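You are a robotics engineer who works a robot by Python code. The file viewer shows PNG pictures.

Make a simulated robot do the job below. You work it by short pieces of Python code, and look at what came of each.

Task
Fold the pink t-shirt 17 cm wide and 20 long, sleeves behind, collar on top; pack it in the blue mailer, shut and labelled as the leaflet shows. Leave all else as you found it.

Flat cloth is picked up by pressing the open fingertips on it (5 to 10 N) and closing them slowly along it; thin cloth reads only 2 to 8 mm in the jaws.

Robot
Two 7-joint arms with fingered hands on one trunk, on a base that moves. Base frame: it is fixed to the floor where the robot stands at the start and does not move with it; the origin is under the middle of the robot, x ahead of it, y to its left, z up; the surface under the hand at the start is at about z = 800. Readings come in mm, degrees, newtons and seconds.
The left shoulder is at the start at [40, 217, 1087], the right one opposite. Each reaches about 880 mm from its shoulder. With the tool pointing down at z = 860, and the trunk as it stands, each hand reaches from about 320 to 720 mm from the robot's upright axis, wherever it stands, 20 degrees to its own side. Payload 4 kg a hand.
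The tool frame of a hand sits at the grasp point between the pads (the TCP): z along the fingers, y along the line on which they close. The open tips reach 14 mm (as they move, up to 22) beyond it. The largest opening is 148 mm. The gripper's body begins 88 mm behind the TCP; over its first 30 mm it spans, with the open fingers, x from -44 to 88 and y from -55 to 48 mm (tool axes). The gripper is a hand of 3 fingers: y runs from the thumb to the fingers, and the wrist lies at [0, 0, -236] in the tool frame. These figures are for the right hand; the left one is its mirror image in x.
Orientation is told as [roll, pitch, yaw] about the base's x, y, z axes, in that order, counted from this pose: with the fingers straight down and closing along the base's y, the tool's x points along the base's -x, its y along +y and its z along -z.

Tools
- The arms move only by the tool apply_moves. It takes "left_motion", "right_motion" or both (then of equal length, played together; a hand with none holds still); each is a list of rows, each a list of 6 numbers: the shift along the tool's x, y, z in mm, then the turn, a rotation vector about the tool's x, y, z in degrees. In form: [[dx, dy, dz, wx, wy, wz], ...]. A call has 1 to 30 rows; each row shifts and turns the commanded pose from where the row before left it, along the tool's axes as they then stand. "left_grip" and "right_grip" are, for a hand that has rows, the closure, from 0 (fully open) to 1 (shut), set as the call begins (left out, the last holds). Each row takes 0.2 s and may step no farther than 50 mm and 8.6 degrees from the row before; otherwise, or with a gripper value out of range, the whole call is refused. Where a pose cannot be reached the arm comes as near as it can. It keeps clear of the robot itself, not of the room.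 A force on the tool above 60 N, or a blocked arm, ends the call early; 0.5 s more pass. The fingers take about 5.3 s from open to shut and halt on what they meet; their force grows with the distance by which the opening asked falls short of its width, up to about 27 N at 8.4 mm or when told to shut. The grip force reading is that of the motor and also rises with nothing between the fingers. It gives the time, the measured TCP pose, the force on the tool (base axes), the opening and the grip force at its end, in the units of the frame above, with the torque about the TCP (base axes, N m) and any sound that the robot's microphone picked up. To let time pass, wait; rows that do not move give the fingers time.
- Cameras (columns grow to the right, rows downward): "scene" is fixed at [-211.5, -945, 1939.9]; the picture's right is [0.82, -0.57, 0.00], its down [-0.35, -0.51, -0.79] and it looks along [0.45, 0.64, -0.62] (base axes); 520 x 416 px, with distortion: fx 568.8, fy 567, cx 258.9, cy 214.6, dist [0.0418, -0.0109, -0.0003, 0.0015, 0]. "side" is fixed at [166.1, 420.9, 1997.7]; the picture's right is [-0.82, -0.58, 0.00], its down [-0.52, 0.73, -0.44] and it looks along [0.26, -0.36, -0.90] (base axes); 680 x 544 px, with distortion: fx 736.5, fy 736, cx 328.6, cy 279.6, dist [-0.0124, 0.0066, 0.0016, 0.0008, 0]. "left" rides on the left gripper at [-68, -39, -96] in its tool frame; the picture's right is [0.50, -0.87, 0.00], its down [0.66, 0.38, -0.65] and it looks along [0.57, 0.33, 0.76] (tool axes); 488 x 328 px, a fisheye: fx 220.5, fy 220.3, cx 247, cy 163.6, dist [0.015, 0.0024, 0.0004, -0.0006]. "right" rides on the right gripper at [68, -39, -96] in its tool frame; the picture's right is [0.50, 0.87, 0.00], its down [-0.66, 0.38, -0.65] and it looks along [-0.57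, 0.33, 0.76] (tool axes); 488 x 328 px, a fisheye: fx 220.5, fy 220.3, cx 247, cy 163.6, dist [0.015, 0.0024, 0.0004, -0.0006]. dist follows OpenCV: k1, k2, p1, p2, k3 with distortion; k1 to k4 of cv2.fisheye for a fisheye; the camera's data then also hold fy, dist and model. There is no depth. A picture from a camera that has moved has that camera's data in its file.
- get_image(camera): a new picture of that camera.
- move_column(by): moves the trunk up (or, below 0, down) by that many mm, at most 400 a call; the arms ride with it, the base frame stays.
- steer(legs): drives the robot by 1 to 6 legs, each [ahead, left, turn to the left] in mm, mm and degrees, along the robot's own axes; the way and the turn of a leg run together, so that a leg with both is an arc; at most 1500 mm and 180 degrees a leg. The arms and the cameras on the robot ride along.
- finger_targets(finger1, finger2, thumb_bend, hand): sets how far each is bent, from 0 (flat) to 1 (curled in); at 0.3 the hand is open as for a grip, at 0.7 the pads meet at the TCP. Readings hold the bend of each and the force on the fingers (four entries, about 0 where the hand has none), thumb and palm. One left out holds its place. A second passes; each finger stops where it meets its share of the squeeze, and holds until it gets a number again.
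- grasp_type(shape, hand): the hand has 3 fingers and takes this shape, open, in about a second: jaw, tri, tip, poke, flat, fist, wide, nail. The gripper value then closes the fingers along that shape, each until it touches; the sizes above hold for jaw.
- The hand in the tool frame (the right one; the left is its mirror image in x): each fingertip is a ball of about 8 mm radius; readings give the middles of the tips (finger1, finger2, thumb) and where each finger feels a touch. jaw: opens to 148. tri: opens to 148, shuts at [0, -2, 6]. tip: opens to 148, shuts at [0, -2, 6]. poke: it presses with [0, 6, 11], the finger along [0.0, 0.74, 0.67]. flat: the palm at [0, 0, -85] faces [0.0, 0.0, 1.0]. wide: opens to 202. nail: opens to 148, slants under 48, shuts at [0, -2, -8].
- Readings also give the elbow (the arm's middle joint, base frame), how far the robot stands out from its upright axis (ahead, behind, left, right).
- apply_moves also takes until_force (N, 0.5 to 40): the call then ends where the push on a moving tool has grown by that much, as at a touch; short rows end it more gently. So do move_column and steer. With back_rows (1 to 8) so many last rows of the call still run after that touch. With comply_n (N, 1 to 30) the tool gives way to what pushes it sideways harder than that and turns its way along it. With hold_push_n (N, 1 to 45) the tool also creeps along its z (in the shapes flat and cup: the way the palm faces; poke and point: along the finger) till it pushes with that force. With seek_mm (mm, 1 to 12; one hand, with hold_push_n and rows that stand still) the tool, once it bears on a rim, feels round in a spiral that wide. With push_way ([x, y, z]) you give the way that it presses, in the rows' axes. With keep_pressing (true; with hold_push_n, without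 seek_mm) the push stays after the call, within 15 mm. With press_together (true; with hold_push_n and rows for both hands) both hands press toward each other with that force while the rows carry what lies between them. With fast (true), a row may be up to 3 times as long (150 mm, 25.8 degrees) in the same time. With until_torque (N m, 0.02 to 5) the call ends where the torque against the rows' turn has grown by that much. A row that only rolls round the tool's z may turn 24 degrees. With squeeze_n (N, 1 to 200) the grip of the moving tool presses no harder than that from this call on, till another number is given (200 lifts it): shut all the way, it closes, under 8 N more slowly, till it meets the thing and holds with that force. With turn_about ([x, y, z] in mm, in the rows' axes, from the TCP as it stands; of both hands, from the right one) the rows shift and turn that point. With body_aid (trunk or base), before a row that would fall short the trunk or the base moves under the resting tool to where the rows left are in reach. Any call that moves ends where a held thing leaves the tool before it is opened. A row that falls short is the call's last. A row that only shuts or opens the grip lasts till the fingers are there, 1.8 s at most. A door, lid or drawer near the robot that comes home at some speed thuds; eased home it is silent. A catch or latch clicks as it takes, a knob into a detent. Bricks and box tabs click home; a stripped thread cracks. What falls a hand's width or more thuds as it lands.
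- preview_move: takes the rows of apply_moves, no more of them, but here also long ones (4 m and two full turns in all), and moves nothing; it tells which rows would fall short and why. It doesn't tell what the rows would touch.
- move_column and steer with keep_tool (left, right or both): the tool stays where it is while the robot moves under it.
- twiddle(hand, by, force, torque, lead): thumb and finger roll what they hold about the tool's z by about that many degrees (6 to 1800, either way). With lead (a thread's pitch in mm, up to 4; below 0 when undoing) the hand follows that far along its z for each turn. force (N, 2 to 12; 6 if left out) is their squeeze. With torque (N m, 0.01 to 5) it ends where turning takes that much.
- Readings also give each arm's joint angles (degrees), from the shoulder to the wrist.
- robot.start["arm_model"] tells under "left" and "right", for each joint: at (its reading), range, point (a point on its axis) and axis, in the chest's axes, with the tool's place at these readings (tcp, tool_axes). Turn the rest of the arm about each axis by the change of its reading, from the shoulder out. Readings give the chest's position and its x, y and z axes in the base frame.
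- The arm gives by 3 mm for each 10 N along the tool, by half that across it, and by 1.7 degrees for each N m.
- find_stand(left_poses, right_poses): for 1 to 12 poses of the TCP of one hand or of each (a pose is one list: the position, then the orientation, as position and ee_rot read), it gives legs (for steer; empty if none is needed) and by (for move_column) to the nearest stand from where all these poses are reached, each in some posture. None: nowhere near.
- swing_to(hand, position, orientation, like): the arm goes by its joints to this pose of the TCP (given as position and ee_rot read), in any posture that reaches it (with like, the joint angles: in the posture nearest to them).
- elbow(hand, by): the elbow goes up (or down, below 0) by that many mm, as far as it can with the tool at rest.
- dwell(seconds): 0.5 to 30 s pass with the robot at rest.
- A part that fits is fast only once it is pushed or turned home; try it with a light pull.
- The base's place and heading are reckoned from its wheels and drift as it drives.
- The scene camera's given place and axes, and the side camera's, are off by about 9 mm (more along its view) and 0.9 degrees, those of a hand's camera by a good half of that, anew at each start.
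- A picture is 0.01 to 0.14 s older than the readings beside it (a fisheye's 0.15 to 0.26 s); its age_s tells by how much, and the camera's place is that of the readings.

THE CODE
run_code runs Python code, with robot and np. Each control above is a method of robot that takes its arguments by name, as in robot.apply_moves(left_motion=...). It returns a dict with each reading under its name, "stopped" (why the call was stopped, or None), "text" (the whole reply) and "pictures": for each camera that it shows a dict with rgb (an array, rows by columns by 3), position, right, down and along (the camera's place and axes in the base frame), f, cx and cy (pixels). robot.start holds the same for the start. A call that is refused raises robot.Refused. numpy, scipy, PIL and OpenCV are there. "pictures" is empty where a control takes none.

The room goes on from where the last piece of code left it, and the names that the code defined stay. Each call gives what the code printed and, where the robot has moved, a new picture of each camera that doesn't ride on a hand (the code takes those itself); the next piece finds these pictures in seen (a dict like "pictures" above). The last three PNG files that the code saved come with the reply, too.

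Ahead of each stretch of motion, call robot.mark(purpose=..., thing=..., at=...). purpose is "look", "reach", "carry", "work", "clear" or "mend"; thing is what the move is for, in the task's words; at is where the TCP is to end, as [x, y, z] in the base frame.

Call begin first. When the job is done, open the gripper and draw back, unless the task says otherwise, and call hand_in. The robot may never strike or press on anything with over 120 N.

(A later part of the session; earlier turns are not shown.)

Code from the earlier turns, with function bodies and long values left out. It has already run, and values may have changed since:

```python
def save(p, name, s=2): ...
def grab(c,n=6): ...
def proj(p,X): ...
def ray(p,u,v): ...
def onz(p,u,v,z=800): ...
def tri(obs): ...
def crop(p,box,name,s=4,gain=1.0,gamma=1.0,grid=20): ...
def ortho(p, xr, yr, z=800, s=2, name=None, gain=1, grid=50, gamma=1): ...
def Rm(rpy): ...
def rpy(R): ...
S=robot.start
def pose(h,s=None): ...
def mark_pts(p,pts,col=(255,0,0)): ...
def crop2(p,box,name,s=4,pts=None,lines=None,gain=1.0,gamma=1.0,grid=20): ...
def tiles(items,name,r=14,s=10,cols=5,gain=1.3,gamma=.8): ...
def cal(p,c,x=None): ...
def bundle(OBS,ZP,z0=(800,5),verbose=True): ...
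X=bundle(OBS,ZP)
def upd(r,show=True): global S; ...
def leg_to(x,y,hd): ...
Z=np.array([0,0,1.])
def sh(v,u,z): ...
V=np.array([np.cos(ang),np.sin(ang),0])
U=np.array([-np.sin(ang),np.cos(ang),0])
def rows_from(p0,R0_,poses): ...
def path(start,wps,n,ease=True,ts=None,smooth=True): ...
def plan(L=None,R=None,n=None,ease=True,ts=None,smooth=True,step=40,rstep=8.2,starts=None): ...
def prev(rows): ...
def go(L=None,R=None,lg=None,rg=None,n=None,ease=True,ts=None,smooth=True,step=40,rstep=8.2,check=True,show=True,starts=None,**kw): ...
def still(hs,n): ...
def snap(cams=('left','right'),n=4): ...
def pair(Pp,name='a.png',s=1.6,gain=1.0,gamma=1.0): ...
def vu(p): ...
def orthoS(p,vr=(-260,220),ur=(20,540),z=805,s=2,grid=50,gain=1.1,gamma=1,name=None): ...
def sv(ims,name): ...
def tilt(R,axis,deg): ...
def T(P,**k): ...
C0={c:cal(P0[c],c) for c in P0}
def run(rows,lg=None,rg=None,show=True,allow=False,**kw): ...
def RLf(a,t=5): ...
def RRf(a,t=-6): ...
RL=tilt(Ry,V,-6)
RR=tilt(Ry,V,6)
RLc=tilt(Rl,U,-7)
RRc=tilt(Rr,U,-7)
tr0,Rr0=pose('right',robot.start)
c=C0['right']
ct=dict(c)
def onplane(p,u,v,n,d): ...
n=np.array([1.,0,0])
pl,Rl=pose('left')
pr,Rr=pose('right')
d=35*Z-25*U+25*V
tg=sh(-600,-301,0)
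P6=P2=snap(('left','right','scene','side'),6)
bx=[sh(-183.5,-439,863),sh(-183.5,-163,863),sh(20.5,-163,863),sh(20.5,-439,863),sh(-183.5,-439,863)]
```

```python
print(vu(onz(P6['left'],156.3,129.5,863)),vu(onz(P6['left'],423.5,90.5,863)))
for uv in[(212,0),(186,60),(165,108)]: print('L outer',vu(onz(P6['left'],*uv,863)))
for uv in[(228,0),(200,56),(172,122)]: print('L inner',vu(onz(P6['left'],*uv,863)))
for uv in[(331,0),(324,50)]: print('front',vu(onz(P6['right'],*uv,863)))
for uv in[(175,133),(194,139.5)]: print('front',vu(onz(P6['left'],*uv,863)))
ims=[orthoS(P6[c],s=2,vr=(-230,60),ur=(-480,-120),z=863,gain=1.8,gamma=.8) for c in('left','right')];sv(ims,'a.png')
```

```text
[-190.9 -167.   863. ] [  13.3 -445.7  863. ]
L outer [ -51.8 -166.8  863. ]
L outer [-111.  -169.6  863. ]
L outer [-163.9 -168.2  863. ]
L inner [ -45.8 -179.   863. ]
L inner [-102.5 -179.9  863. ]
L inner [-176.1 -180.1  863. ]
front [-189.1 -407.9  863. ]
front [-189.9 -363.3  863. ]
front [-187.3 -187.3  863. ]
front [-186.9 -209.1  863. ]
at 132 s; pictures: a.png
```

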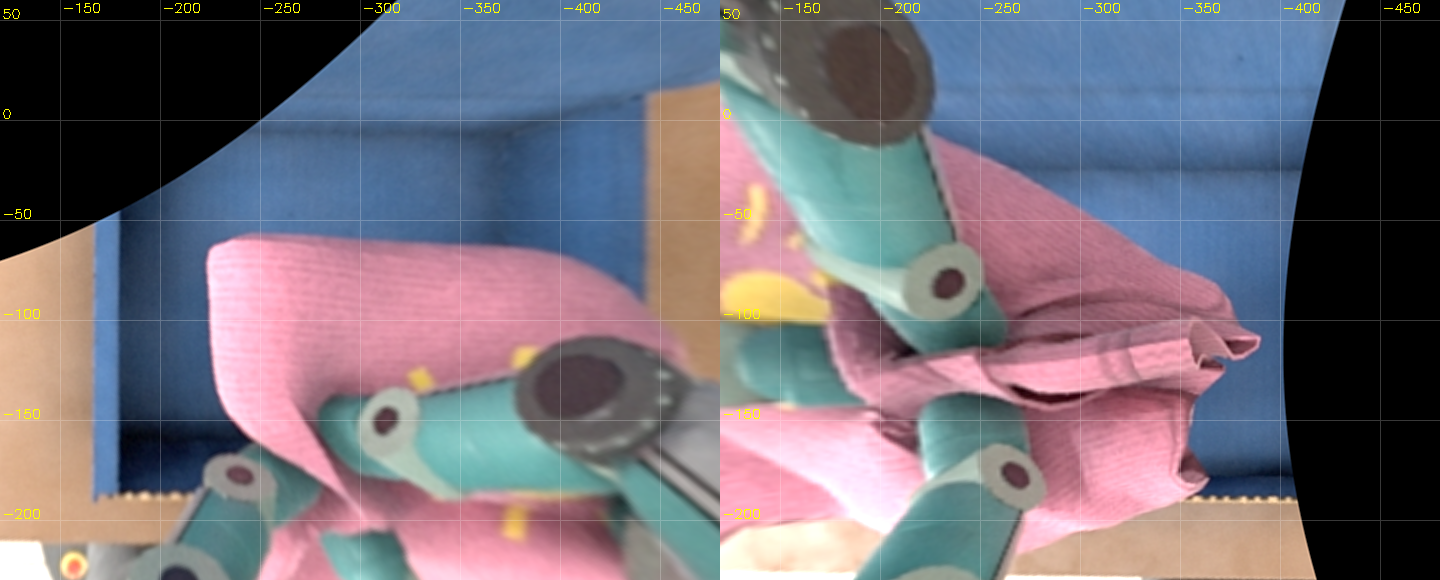

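```python
pl,Rl=pose('left');cp=P6['left']['position']
crop2(P6['side'],(230,260,430,420),'a.png',6,pts=[cp,cp+20*V,cp+40*V],gain=1.8,gamma=.8)
print(vu(cp),vu(pl))
```

```text
[ -67.2 -176.1 1069.6] [-127.9 -226.4  966. ]
at 132 s; pictures: a.png
```

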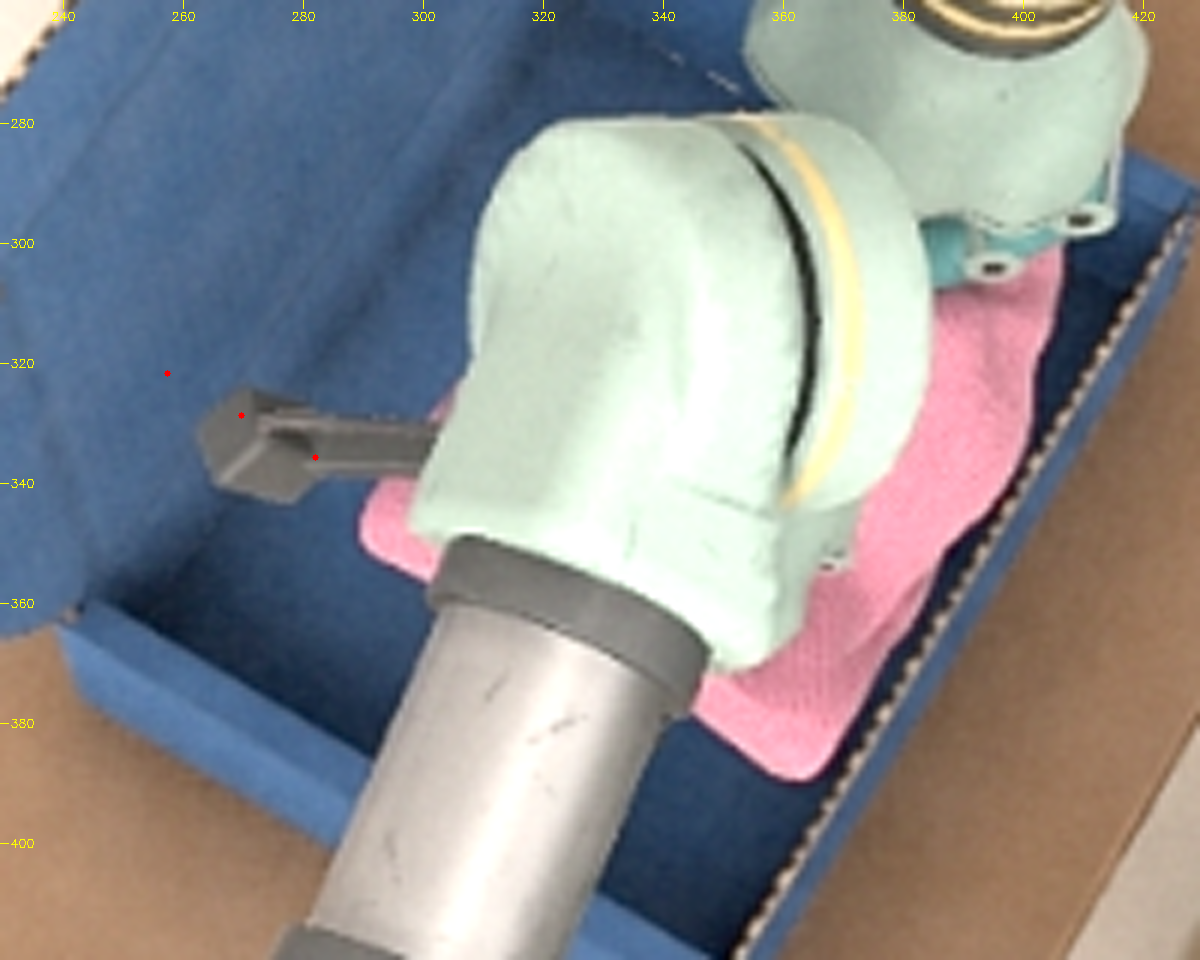

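```python
crop(P6['scene'],(180,190,290,310),'b.png',8,1.5,1.0)
RLb=tilt(RL,U,-5);RRb=tilt(RR,U,-5)
robot.mark(purpose='carry',thing='pink t-shirt',at=sh(-90,-343,827).tolist())
L=[(sh(-104,-236,945),RLc),(sh(-93,-241,880),RLb)];R=[(sh(-109,-339,947),RRc),(sh(-98,-343,882),RRb)]
r=go(L,R,step=16)
P2=snap(('left','right','scene','side'));pair(P2,gain=1.3)
crop(P2['scene'],(180,190,290,310),'c.png',8,1.5,1.0)
```

```text
t 133.9 stopped None base [-86.2, -8.9, 4.1] chest z 1086.1
  left [413.9, 84.9, 879.7] [-7.5, 2.9, 63.7] F [0.5, -2.0, 0.8] gap 12.2 gf 27.0 elb [271.0, 363.0, 1102.0] q [92.4, 25.6, -88.0, 101.4, -123.0, 102.8, 13.7]
  right [416.5, -16.5, 882.3] [-1.5, -7.6, 64.5] F [-0.1, 2.7, -0.3] gap 14.8 gf 26.7 elb [324.0, -313.0, 1110.0] q [93.7, 22.9, -89.2, 100.8, -122.0, 102.2, 75.9]
  * left joints allow a turn about the tool's z of [190.0, -180.0]
  * right joints allow a turn about the tool's z of [120.0, -250.0]
at 136 s; pictures: scene, side, b.png, a.png, c.png
```

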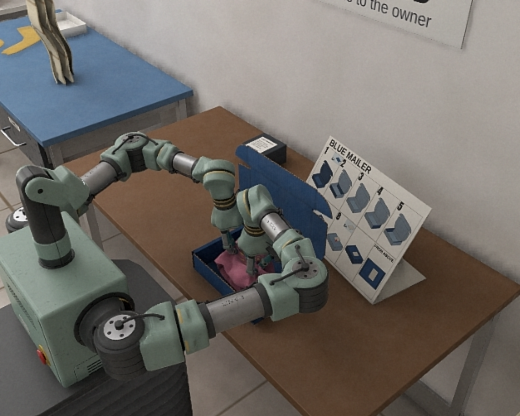

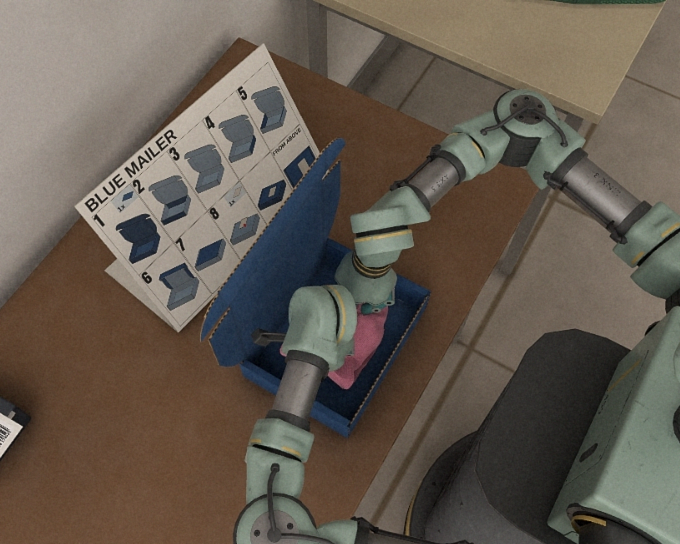

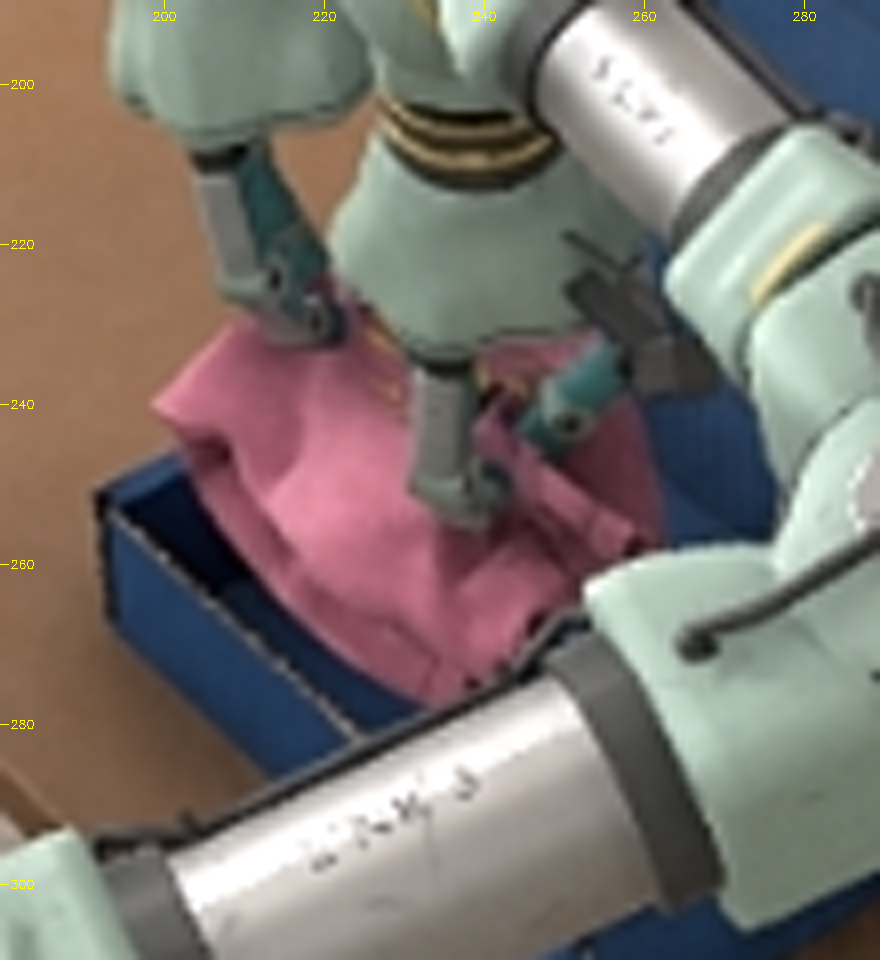

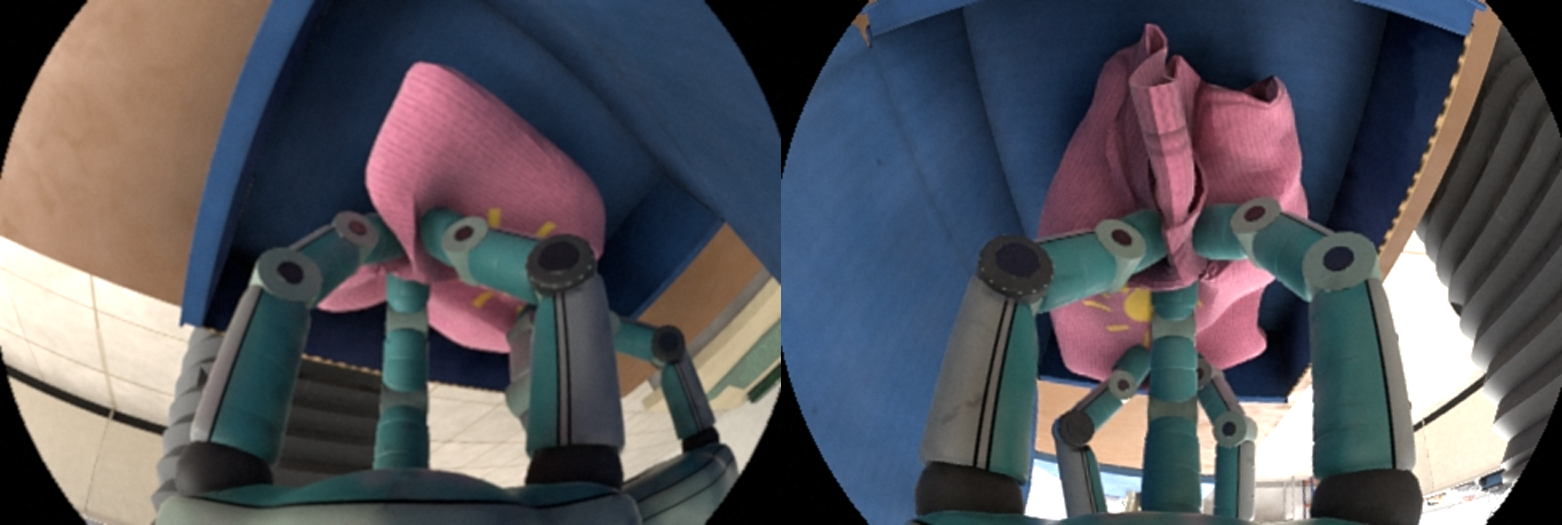

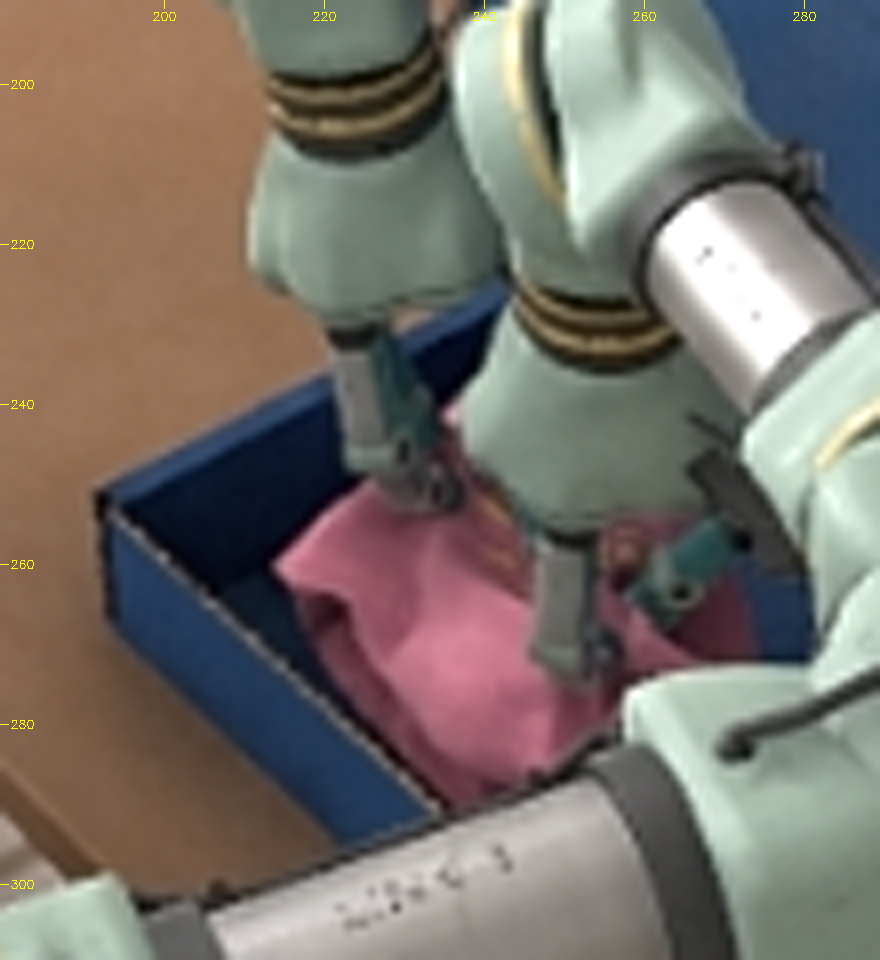

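```python
RLb=tilt(RL,U,-4);RRb=tilt(RR,U,-2)
L=[(sh(-85,-241,850),RLb),(sh(-86,-241,826),RLb)];R=[(sh(-87,-343,853),RRb),(sh(-91,-343,829),RRb)]
r=go(L,R,step=11,show=False)
r=run(still(['left','right'],4),hold_push_n=4)
P2=snap(('left','right'));pair(P2,'b.png',gain=1.3)
robot.mark(purpose='work',thing='pink t-shirt',at=S['right_position'])
r=run(still(['left','right'],10),lg=.76,rg=.58,hold_push_n=4)
print(vu(S['left_position']),vu(S['right_position']),S['left_fingertips'],S['right_fingertips'])
P2=snap(('left','right','scene','side'));pair(P2,gain=1.3)
crop(P2['scene'],(180,190,290,310),'c.png',8,1.5,1.0)
```

```text
t 139.0 stopped None base [-86.2, -8.9, 4.1] chest z 1086.1
  left [421.5, 85.2, 826.4] [-6.5, 2.9, 63.7] F [1.1, -3.0, 3.4] gap 12.2 gf 27.7 elb [274.0, 357.0, 1070.0] q [87.2, 24.7, -90.3, 98.3, -125.6, 98.7, 13.6]
  right [423.7, -16.5, 830.5] [1.3, -6.4, 64.3] F [1.4, 3.1, 4.1] gap 15.2 gf 27.5 elb [325.0, -308.0, 1075.0] q [88.2, 22.1, -90.9, 96.2, -122.5, 98.5, 73.6]
  * left_mean force [1.11, -2.98, 3.21]
  * right_mean force [1.22, 2.79, 4.49]
  * left joints allow a turn about the tool's z of [190.0, -180.0]
  * right joints allow a turn about the tool's z of [120.0, -250.0]
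t 146.0 stopped None base [-86.2, -8.9, 4.1] chest z 1086.1
  left [421.1, 85.5, 825.1] [-6.4, 2.8, 63.7] F [0.1, 0.8, 2.3] gap 23.7 gf 0.7 elb [273.0, 357.0, 1069.0] q [87.1, 24.7, -90.4, 98.4, -125.7, 98.7, 13.7]
  right [423.4, -16.8, 829.3] [1.4, -6.2, 64.3] F [0.3, 0.3, 2.7] gap 20.7 gf 0.4 elb [325.0, -308.0, 1075.0] q [88.1, 22.1, -91.0, 96.1, -122.5, 98.6, 73.5]
  * left_mean force [0.23, 0.86, 2.23]
  * right_mean force [0.38, 0.21, 2.65]
  * left joints allow a turn about the tool's z of [190.0, -180.0]
  * right joints allow a turn about the tool's z of [120.0, -250.0]
[ -85.8 -240.7  825.1] [ -91.  -342.9  829.3] [[-15.2, 8.9, 4.8], [15.7, 9.8, 5.1], [-0.1, -20.0, 4.4]] [[13.0, 6.7, 4.9], [-15.4, 9.2, 6.5], [0.5, -20.9, 5.8]]
at 146 s; pictures: scene, side, b.png, a.png, c.png
```

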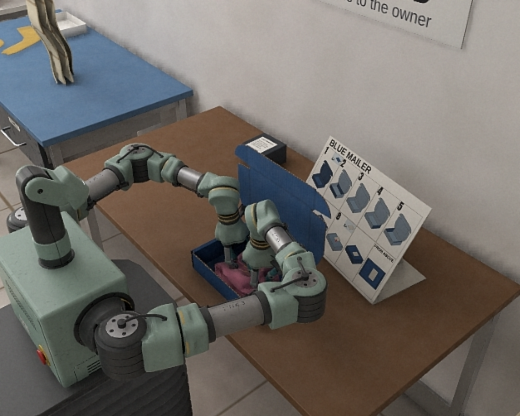

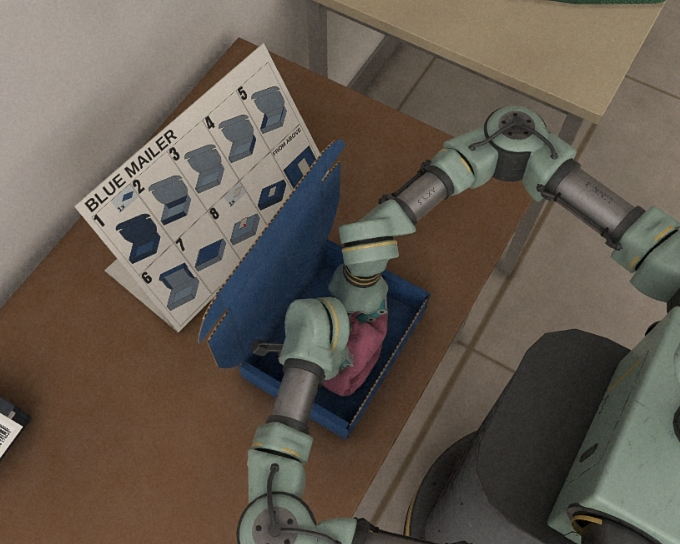

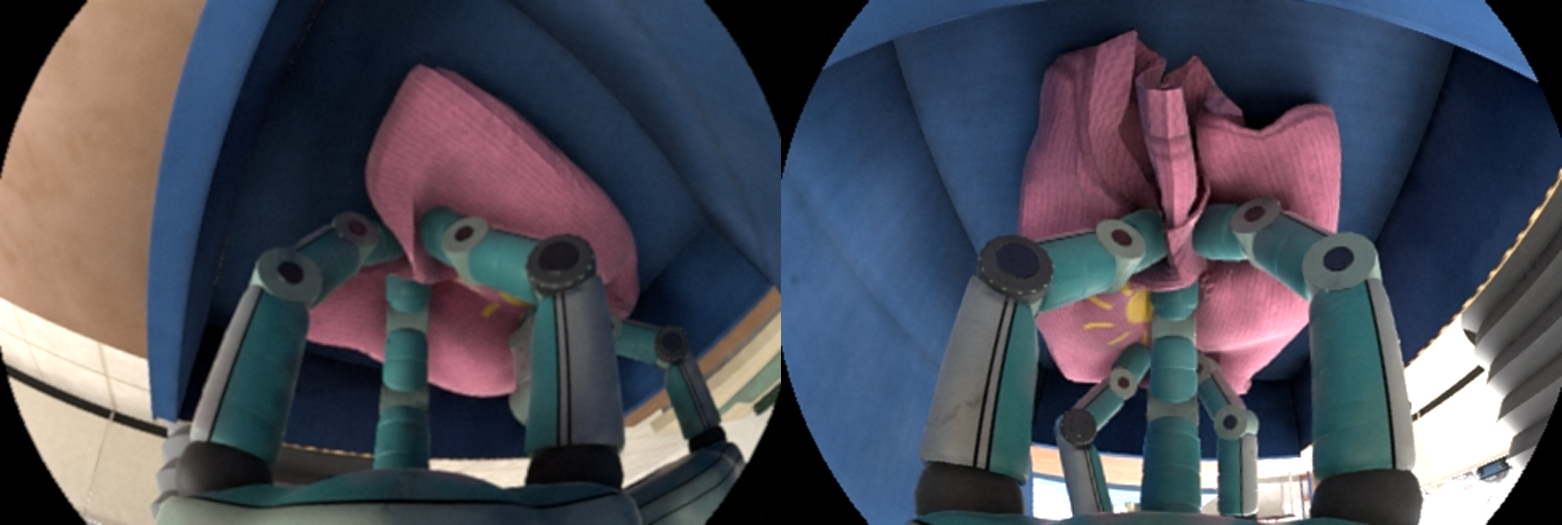

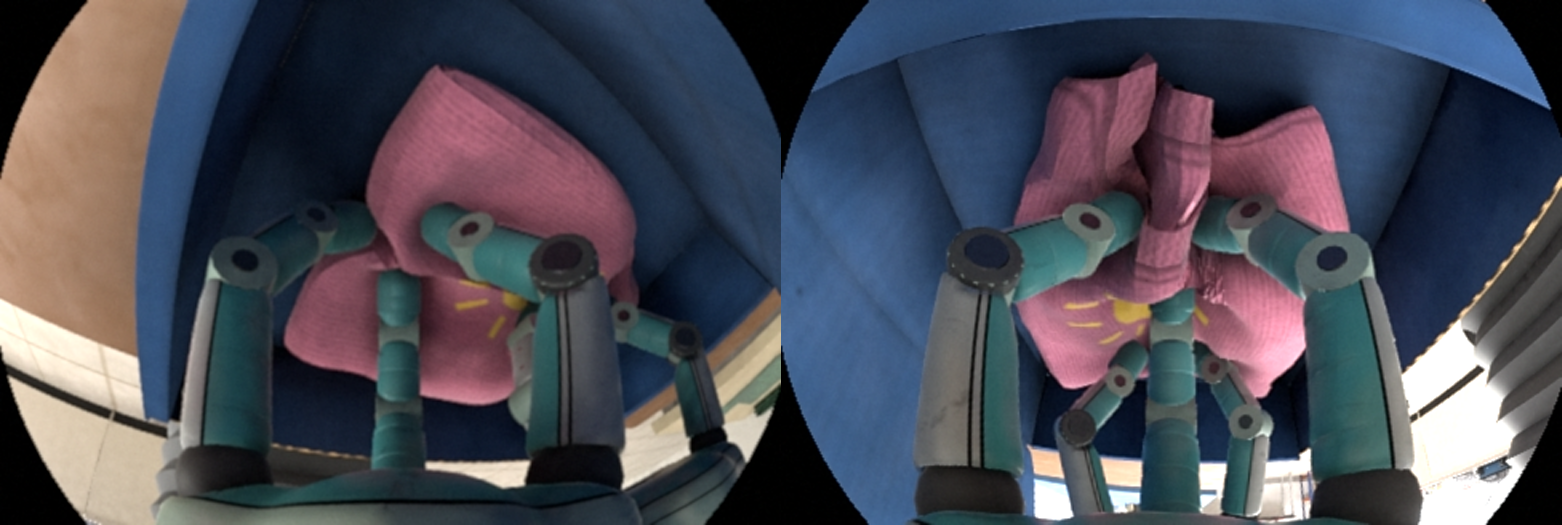

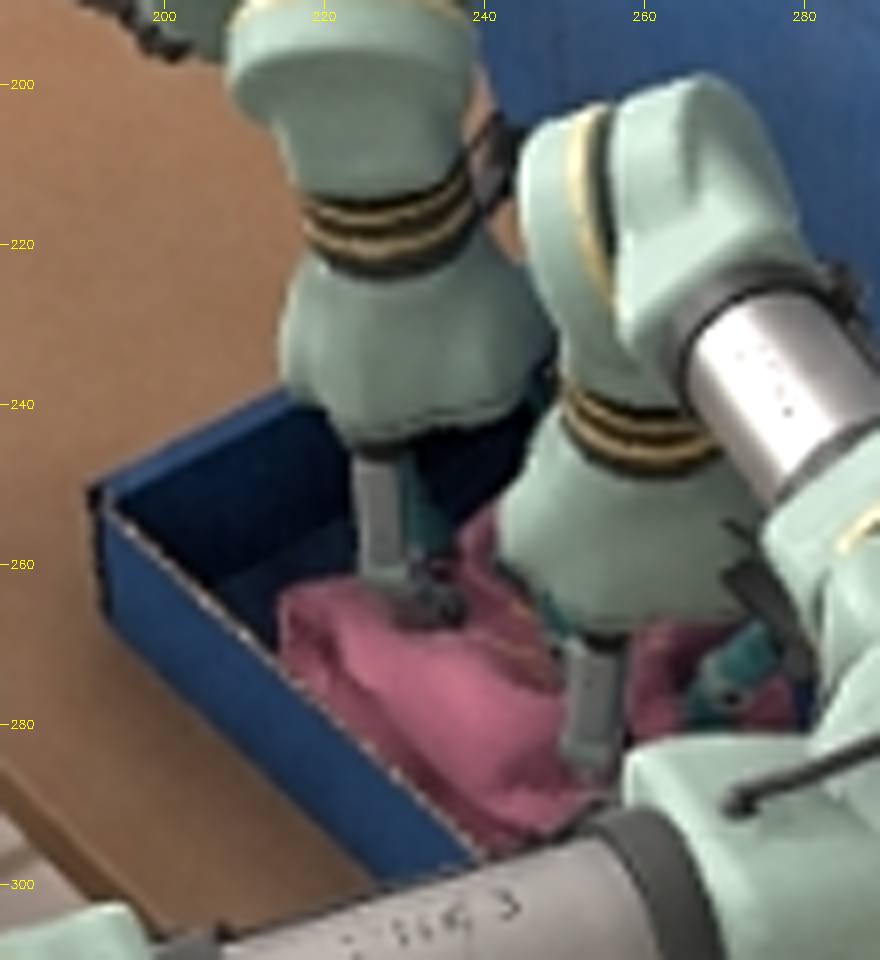

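```python
print(S['text'])
r=robot.get_image(camera='right');print({k:r[k] for k in r if 'gap' in k or k=='t'})
```

```text
t: 146.0
left_position: [421.1, 85.5, 825.1]
left_ee_rot: [-6.4, 2.8, 63.7]
left_ft_force: [0.1, 0.8, 2.3]
left_mean force: [0.23, 0.86, 2.23]
left_torque: [-0.08, 0.03, -0.01]
left_finger_gap: 23.7
left_grasp_force: 0.7
left_shape: jaw
left_bend: [0.64, 0.64, 0.63]
left_finger forces: [0.0, 0.0, 0.1, 0.1, 0.0, 0.1]
left_fingertips: [[-15.2, 8.9, 4.8], [15.7, 9.8, 5.1], [-0.1, -20.0, 4.4]]
left_joint angles: [87.1, 24.7, -90.4, 98.4, -125.7, 98.7, 13.7]
left_elbow: [273.0, 357.0, 1069.0]
right_position: [423.4, -16.8, 829.3]
right_ee_rot: [1.4, -6.2, 64.3]
right_ft_force: [0.3, 0.3, 2.7]
right_mean force: [0.38, 0.21, 2.65]
right_torque: [-0.07, -0.02, -0.01]
right_finger_gap: 20.7
right_grasp_force: 0.4
right_shape: jaw
right_bend: [0.66, 0.65, 0.64]
right_finger forces: [0.0, 0.1, 0.1, 0.0, 0.1, 0.0]
right_fingertips: [[13.0, 6.7, 4.9], [-15.4, 9.2, 6.5], [0.5, -20.9, 5.8]]
right_joint angles: [88.1, 22.1, -91.0, 96.1, -122.5, 98.6, 73.5]
right_elbow: [325.0, -308.0, 1075.0]
left joints allow a turn about the tool's z of: [190.0, -180.0]
right joints allow a turn about the tool's z of: [120.0, -250.0]
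trunk travel left (down, up): [-257.0, 249.0]
robot x, y, heading: [-86.2, -8.9, 4.1]
stands out: [600.0, 280.0, 400.0, 390.0]
chest position: [-80.7, -9.5, 1086.1]
chest axes: [[0.9976, 0.0693, -0.0048], [-0.0693, 0.9976, -0.0001], [0.0048, 0.0004, 1.0]]
{}
at 146 s; pictures: none, as the robot has not moved
```

```python
r=upd(robot.finger_targets(finger1=.53,finger2=.61,thumb_bend=.53,hand='right'),False);print(S['right_fingertips'],S['right_ft_force'])
r=upd(robot.finger_targets(finger2=.54,thumb_bend=.54,hand='left'));print(S['left_fingertips'])
P2=snap(('left','right','scene','side'));pair(P2,gain=1.3)
sv([orthoS(P2[c],s=2,vr=(-230,60),ur=(-480,-120),z=822,gain=1.4) for c in('left','right')],'b.png')
```

```text
[[33.8, 19.5, 6.3], [-20.4, 12.0, 5.9], [0.1, -39.2, 5.9]] [0.2, -0.3, 1.6]
t 149.6 stopped None base [-86.2, -8.9, 4.1] chest z 1086.1
  left [420.9, 86.6, 825.1] [-6.5, 2.9, 63.7] F [1.2, 0.5, 1.6] gap 34.0 gf 0.1 elb [273.0, 359.0, 1069.0] q [87.1, 24.9, -90.4, 98.6, -125.7, 98.7, 13.7]
  right [422.9, -15.7, 828.0] [1.4, -6.2, 64.3] F [0.4, -0.3, 1.7] gap 52.2 gf 0.1 elb [326.0, -307.0, 1074.0] q [88.0, 21.9, -91.0, 96.1, -122.6, 98.5, 73.7]
  * left_mean force [0.51, 1.04, 2.22]
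  * right_mean force [0.4, -0.23, 1.6]
[[-15.2, 8.9, 4.8], [31.5, 17.8, 5.5], [0.4, -37.7, 6.1]]
at 150 s; pictures: scene, side, a.png, b.png
```

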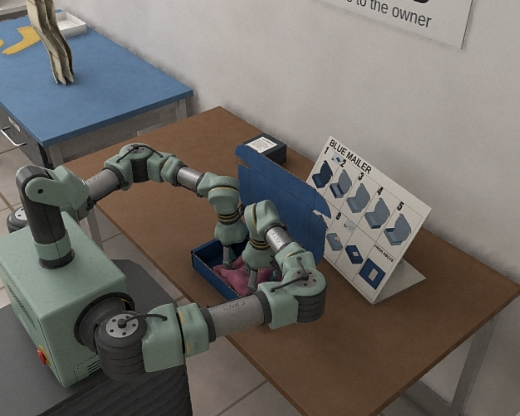

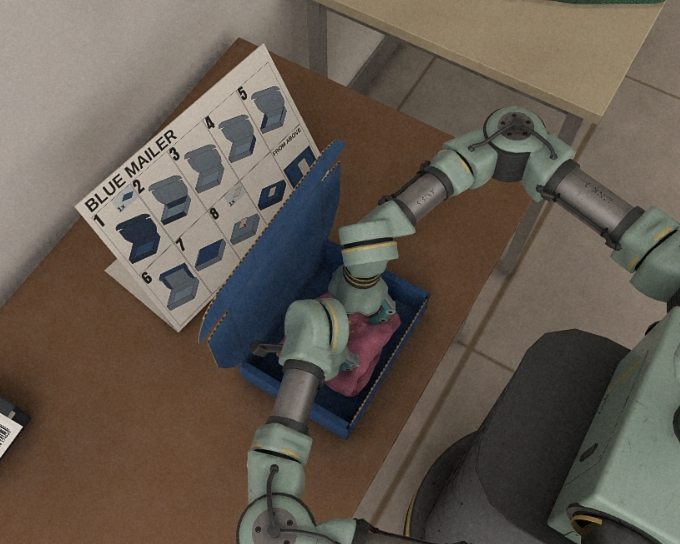

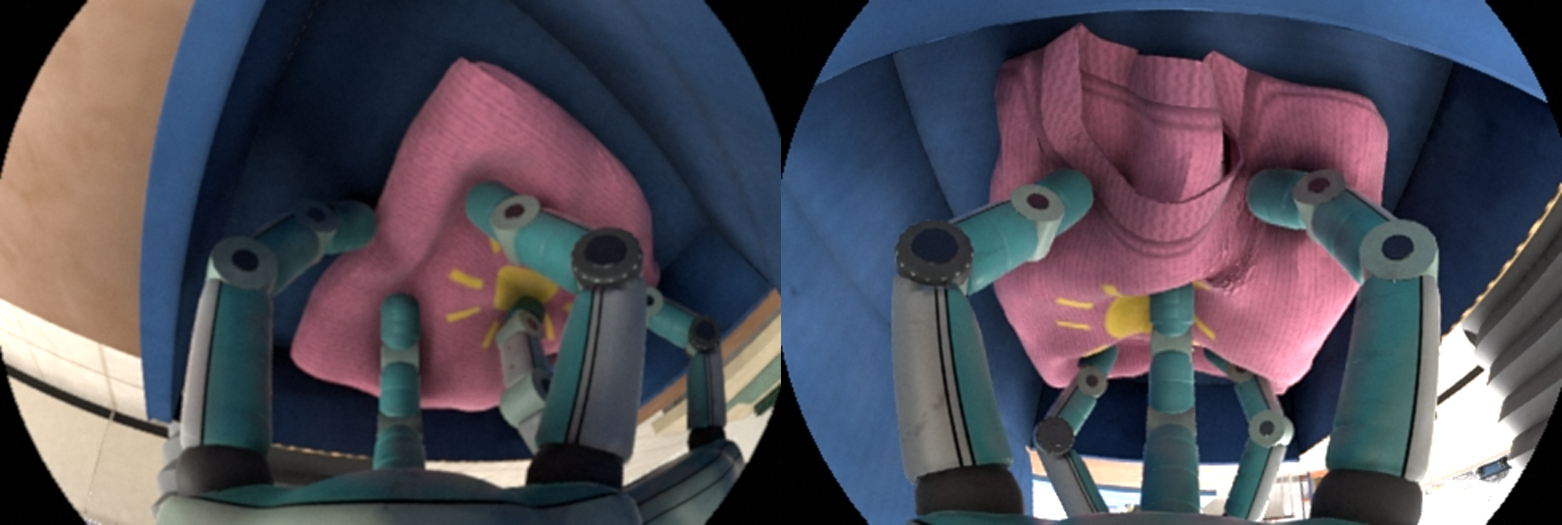

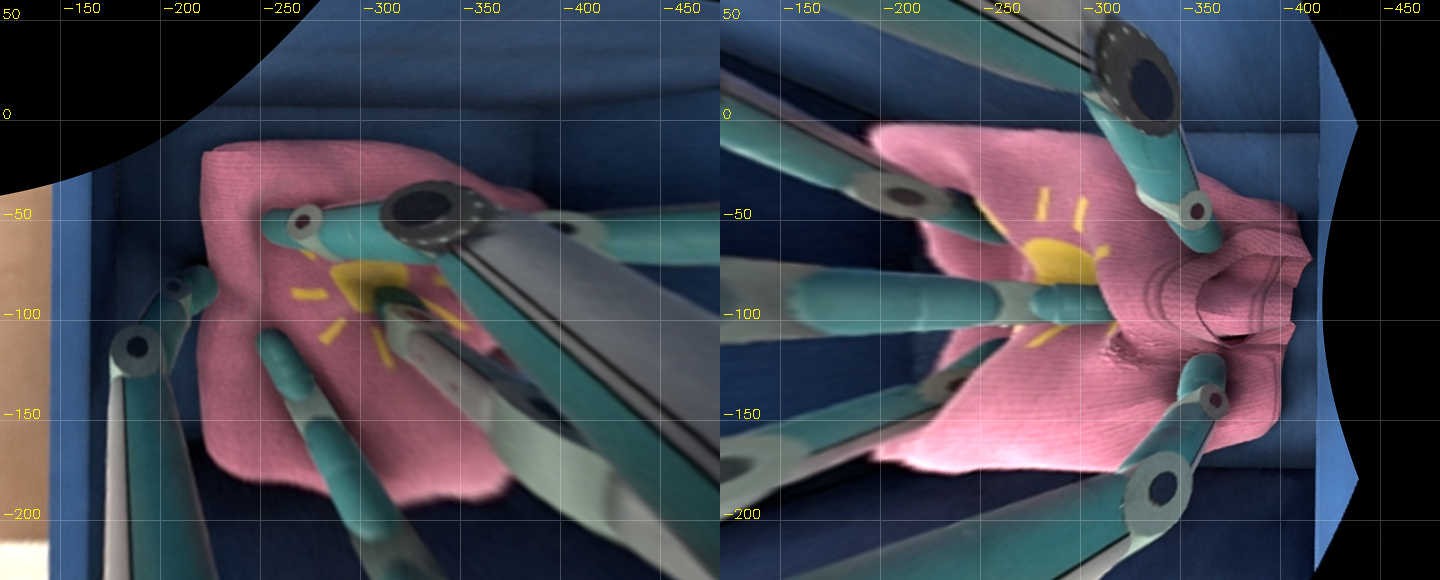

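```python
r=upd(robot.finger_targets(finger1=.43,thumb_bend=.43,hand='right'));print(S['right_fingertips'],S['right_ft_force'])
P2=snap(('left','right'));pair(P2,gain=1.3)
sv([orthoS(P2[c],s=2,vr=(-230,60),ur=(-480,-120),z=822,gain=1.4) for c in('left','right')],'b.png')
```

```text
t 150.7 stopped None base [-86.2, -8.9, 4.1] chest z 1086.1
  left [420.8, 86.8, 825.1] [-6.4, 2.9, 63.7] F [1.3, 0.2, 1.5] gap 34.0 gf 0.1 elb [273.0, 359.0, 1069.0] q [87.1, 24.9, -90.4, 98.6, -125.7, 98.7, 13.7]
  right [422.8, -15.4, 827.7] [1.4, -6.2, 64.3] F [0.3, 0.5, 0.9] gap 84.4 gf 0.0 elb [326.0, -307.0, 1074.0] q [88.0, 21.9, -91.0, 96.1, -122.6, 98.5, 73.8]
  * left_mean force [1.17, 0.27, 1.68]
  * right_mean force [0.24, 0.12, 1.17]
[[49.0, 28.2, 5.9], [-20.4, 12.0, 5.9], [-0.3, -57.4, 6.4]] [0.3, 0.5, 0.9]
at 151 s; pictures: scene, side, a.png, b.png
```

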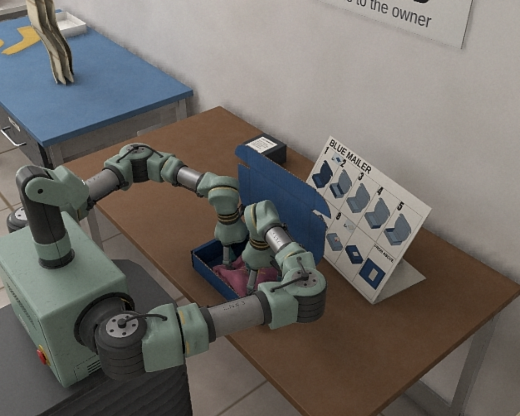

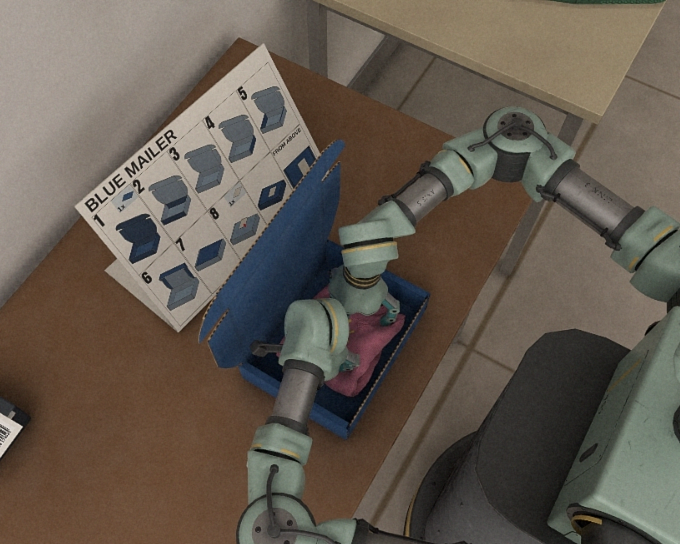

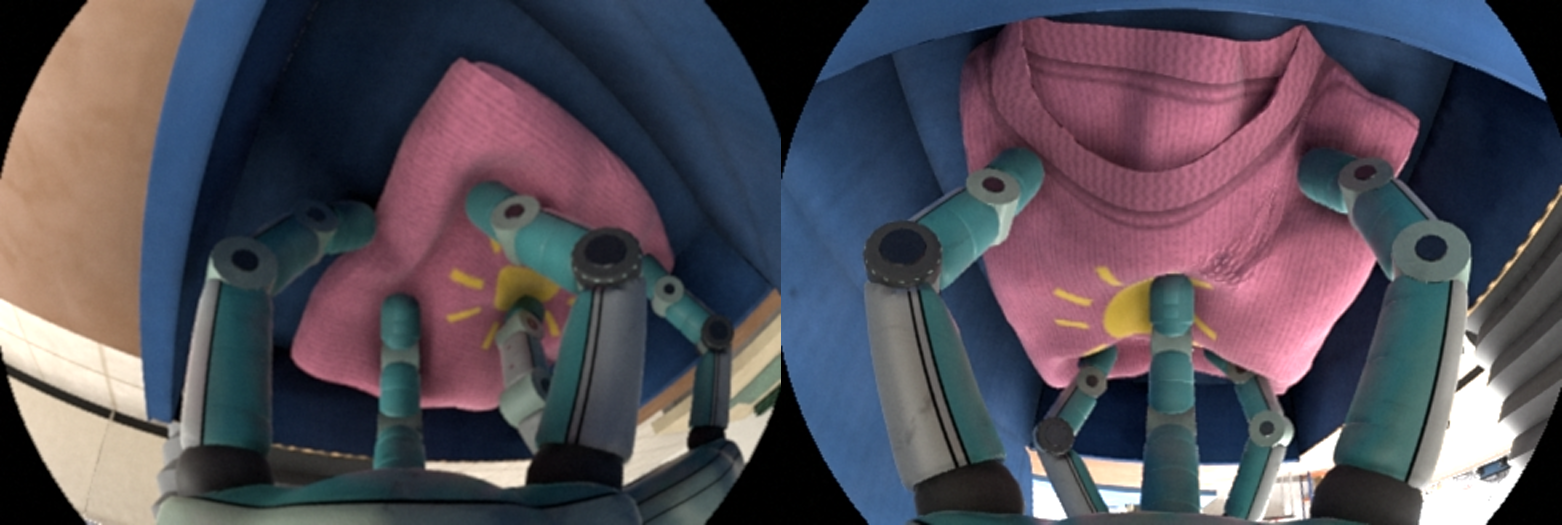

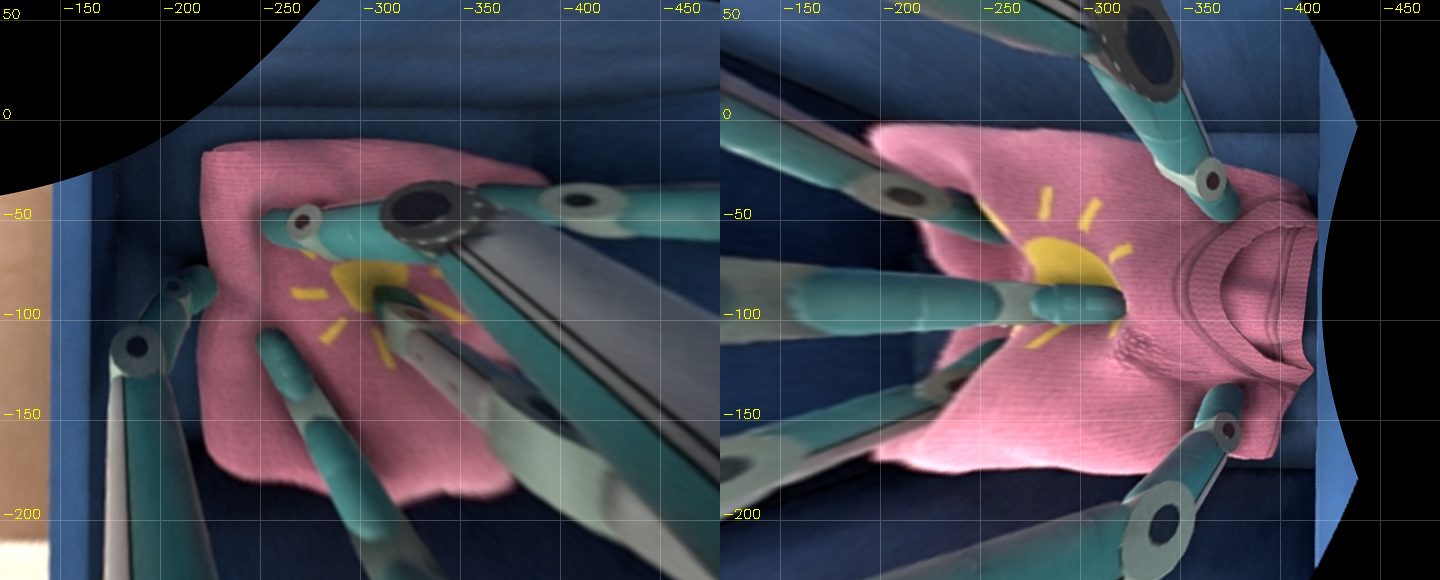

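```python
pl,Rl=pose('left');pr,Rr=pose('right')
robot.mark(purpose='clear',thing='pink t-shirt',at=sh(-115,-400,960).tolist())
L=[(pl+50*Z-3*V,Rl),(sh(-112,-215,955),Rl)];R=[(pr+50*Z-3*V,Rr),(sh(-112,-385,955),Rr)]
r=go(L,R,step=24,allow=True)
P7=P2=snap(('left','right','scene','side'),6);pair(P2,gain=1.3)
sv([orthoS(P2[c],s=2,vr=(-230,60),ur=(-480,-120),z=824,gain=1.4) for c in('left','right')],'b.png')
sv([orthoS(P2[c],s=2,vr=(-230,60),ur=(-480,-120),z=824,gain=1.6) for c in('side','scene')],'c.png')
```

```text
t 152.0 stopped stopped in row 4 (right hand): the held thing left the tool; the commanded pose is now the measured one base [-86.2, -8.9, 4.1] chest z 1086.1
  left [418.1, 86.5, 871.1] [-6.5, 2.8, 63.7] F [-0.3, -0.3, 1.1] gap 34.4 gf 0.1 elb [273.0, 360.0, 1100.0] q [92.0, 25.0, -89.0, 99.4, -122.5, 102.3, 12.5]
  right [419.4, -16.0, 876.4] [1.4, -6.2, 64.3] F [0.3, 0.3, -0.6] gap 85.1 gf 0.0 elb [325.0, -309.0, 1106.0] q [93.0, 22.1, -89.4, 97.0, -119.4, 102.4, 72.6]
  * left joints allow a turn about the tool's z of [190.0, -180.0]
  * right joints allow a turn about the tool's z of [130.0, -250.0]
  * stopped in row 4 (right hand) the held thing left the tool; the commanded pose is now the measured one
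STOP stopped in row 4 (right hand): the held thing left the tool; the commanded pose is now the measured one
at 152 s; pictures: scene, side, a.png, b.png, c.png
```

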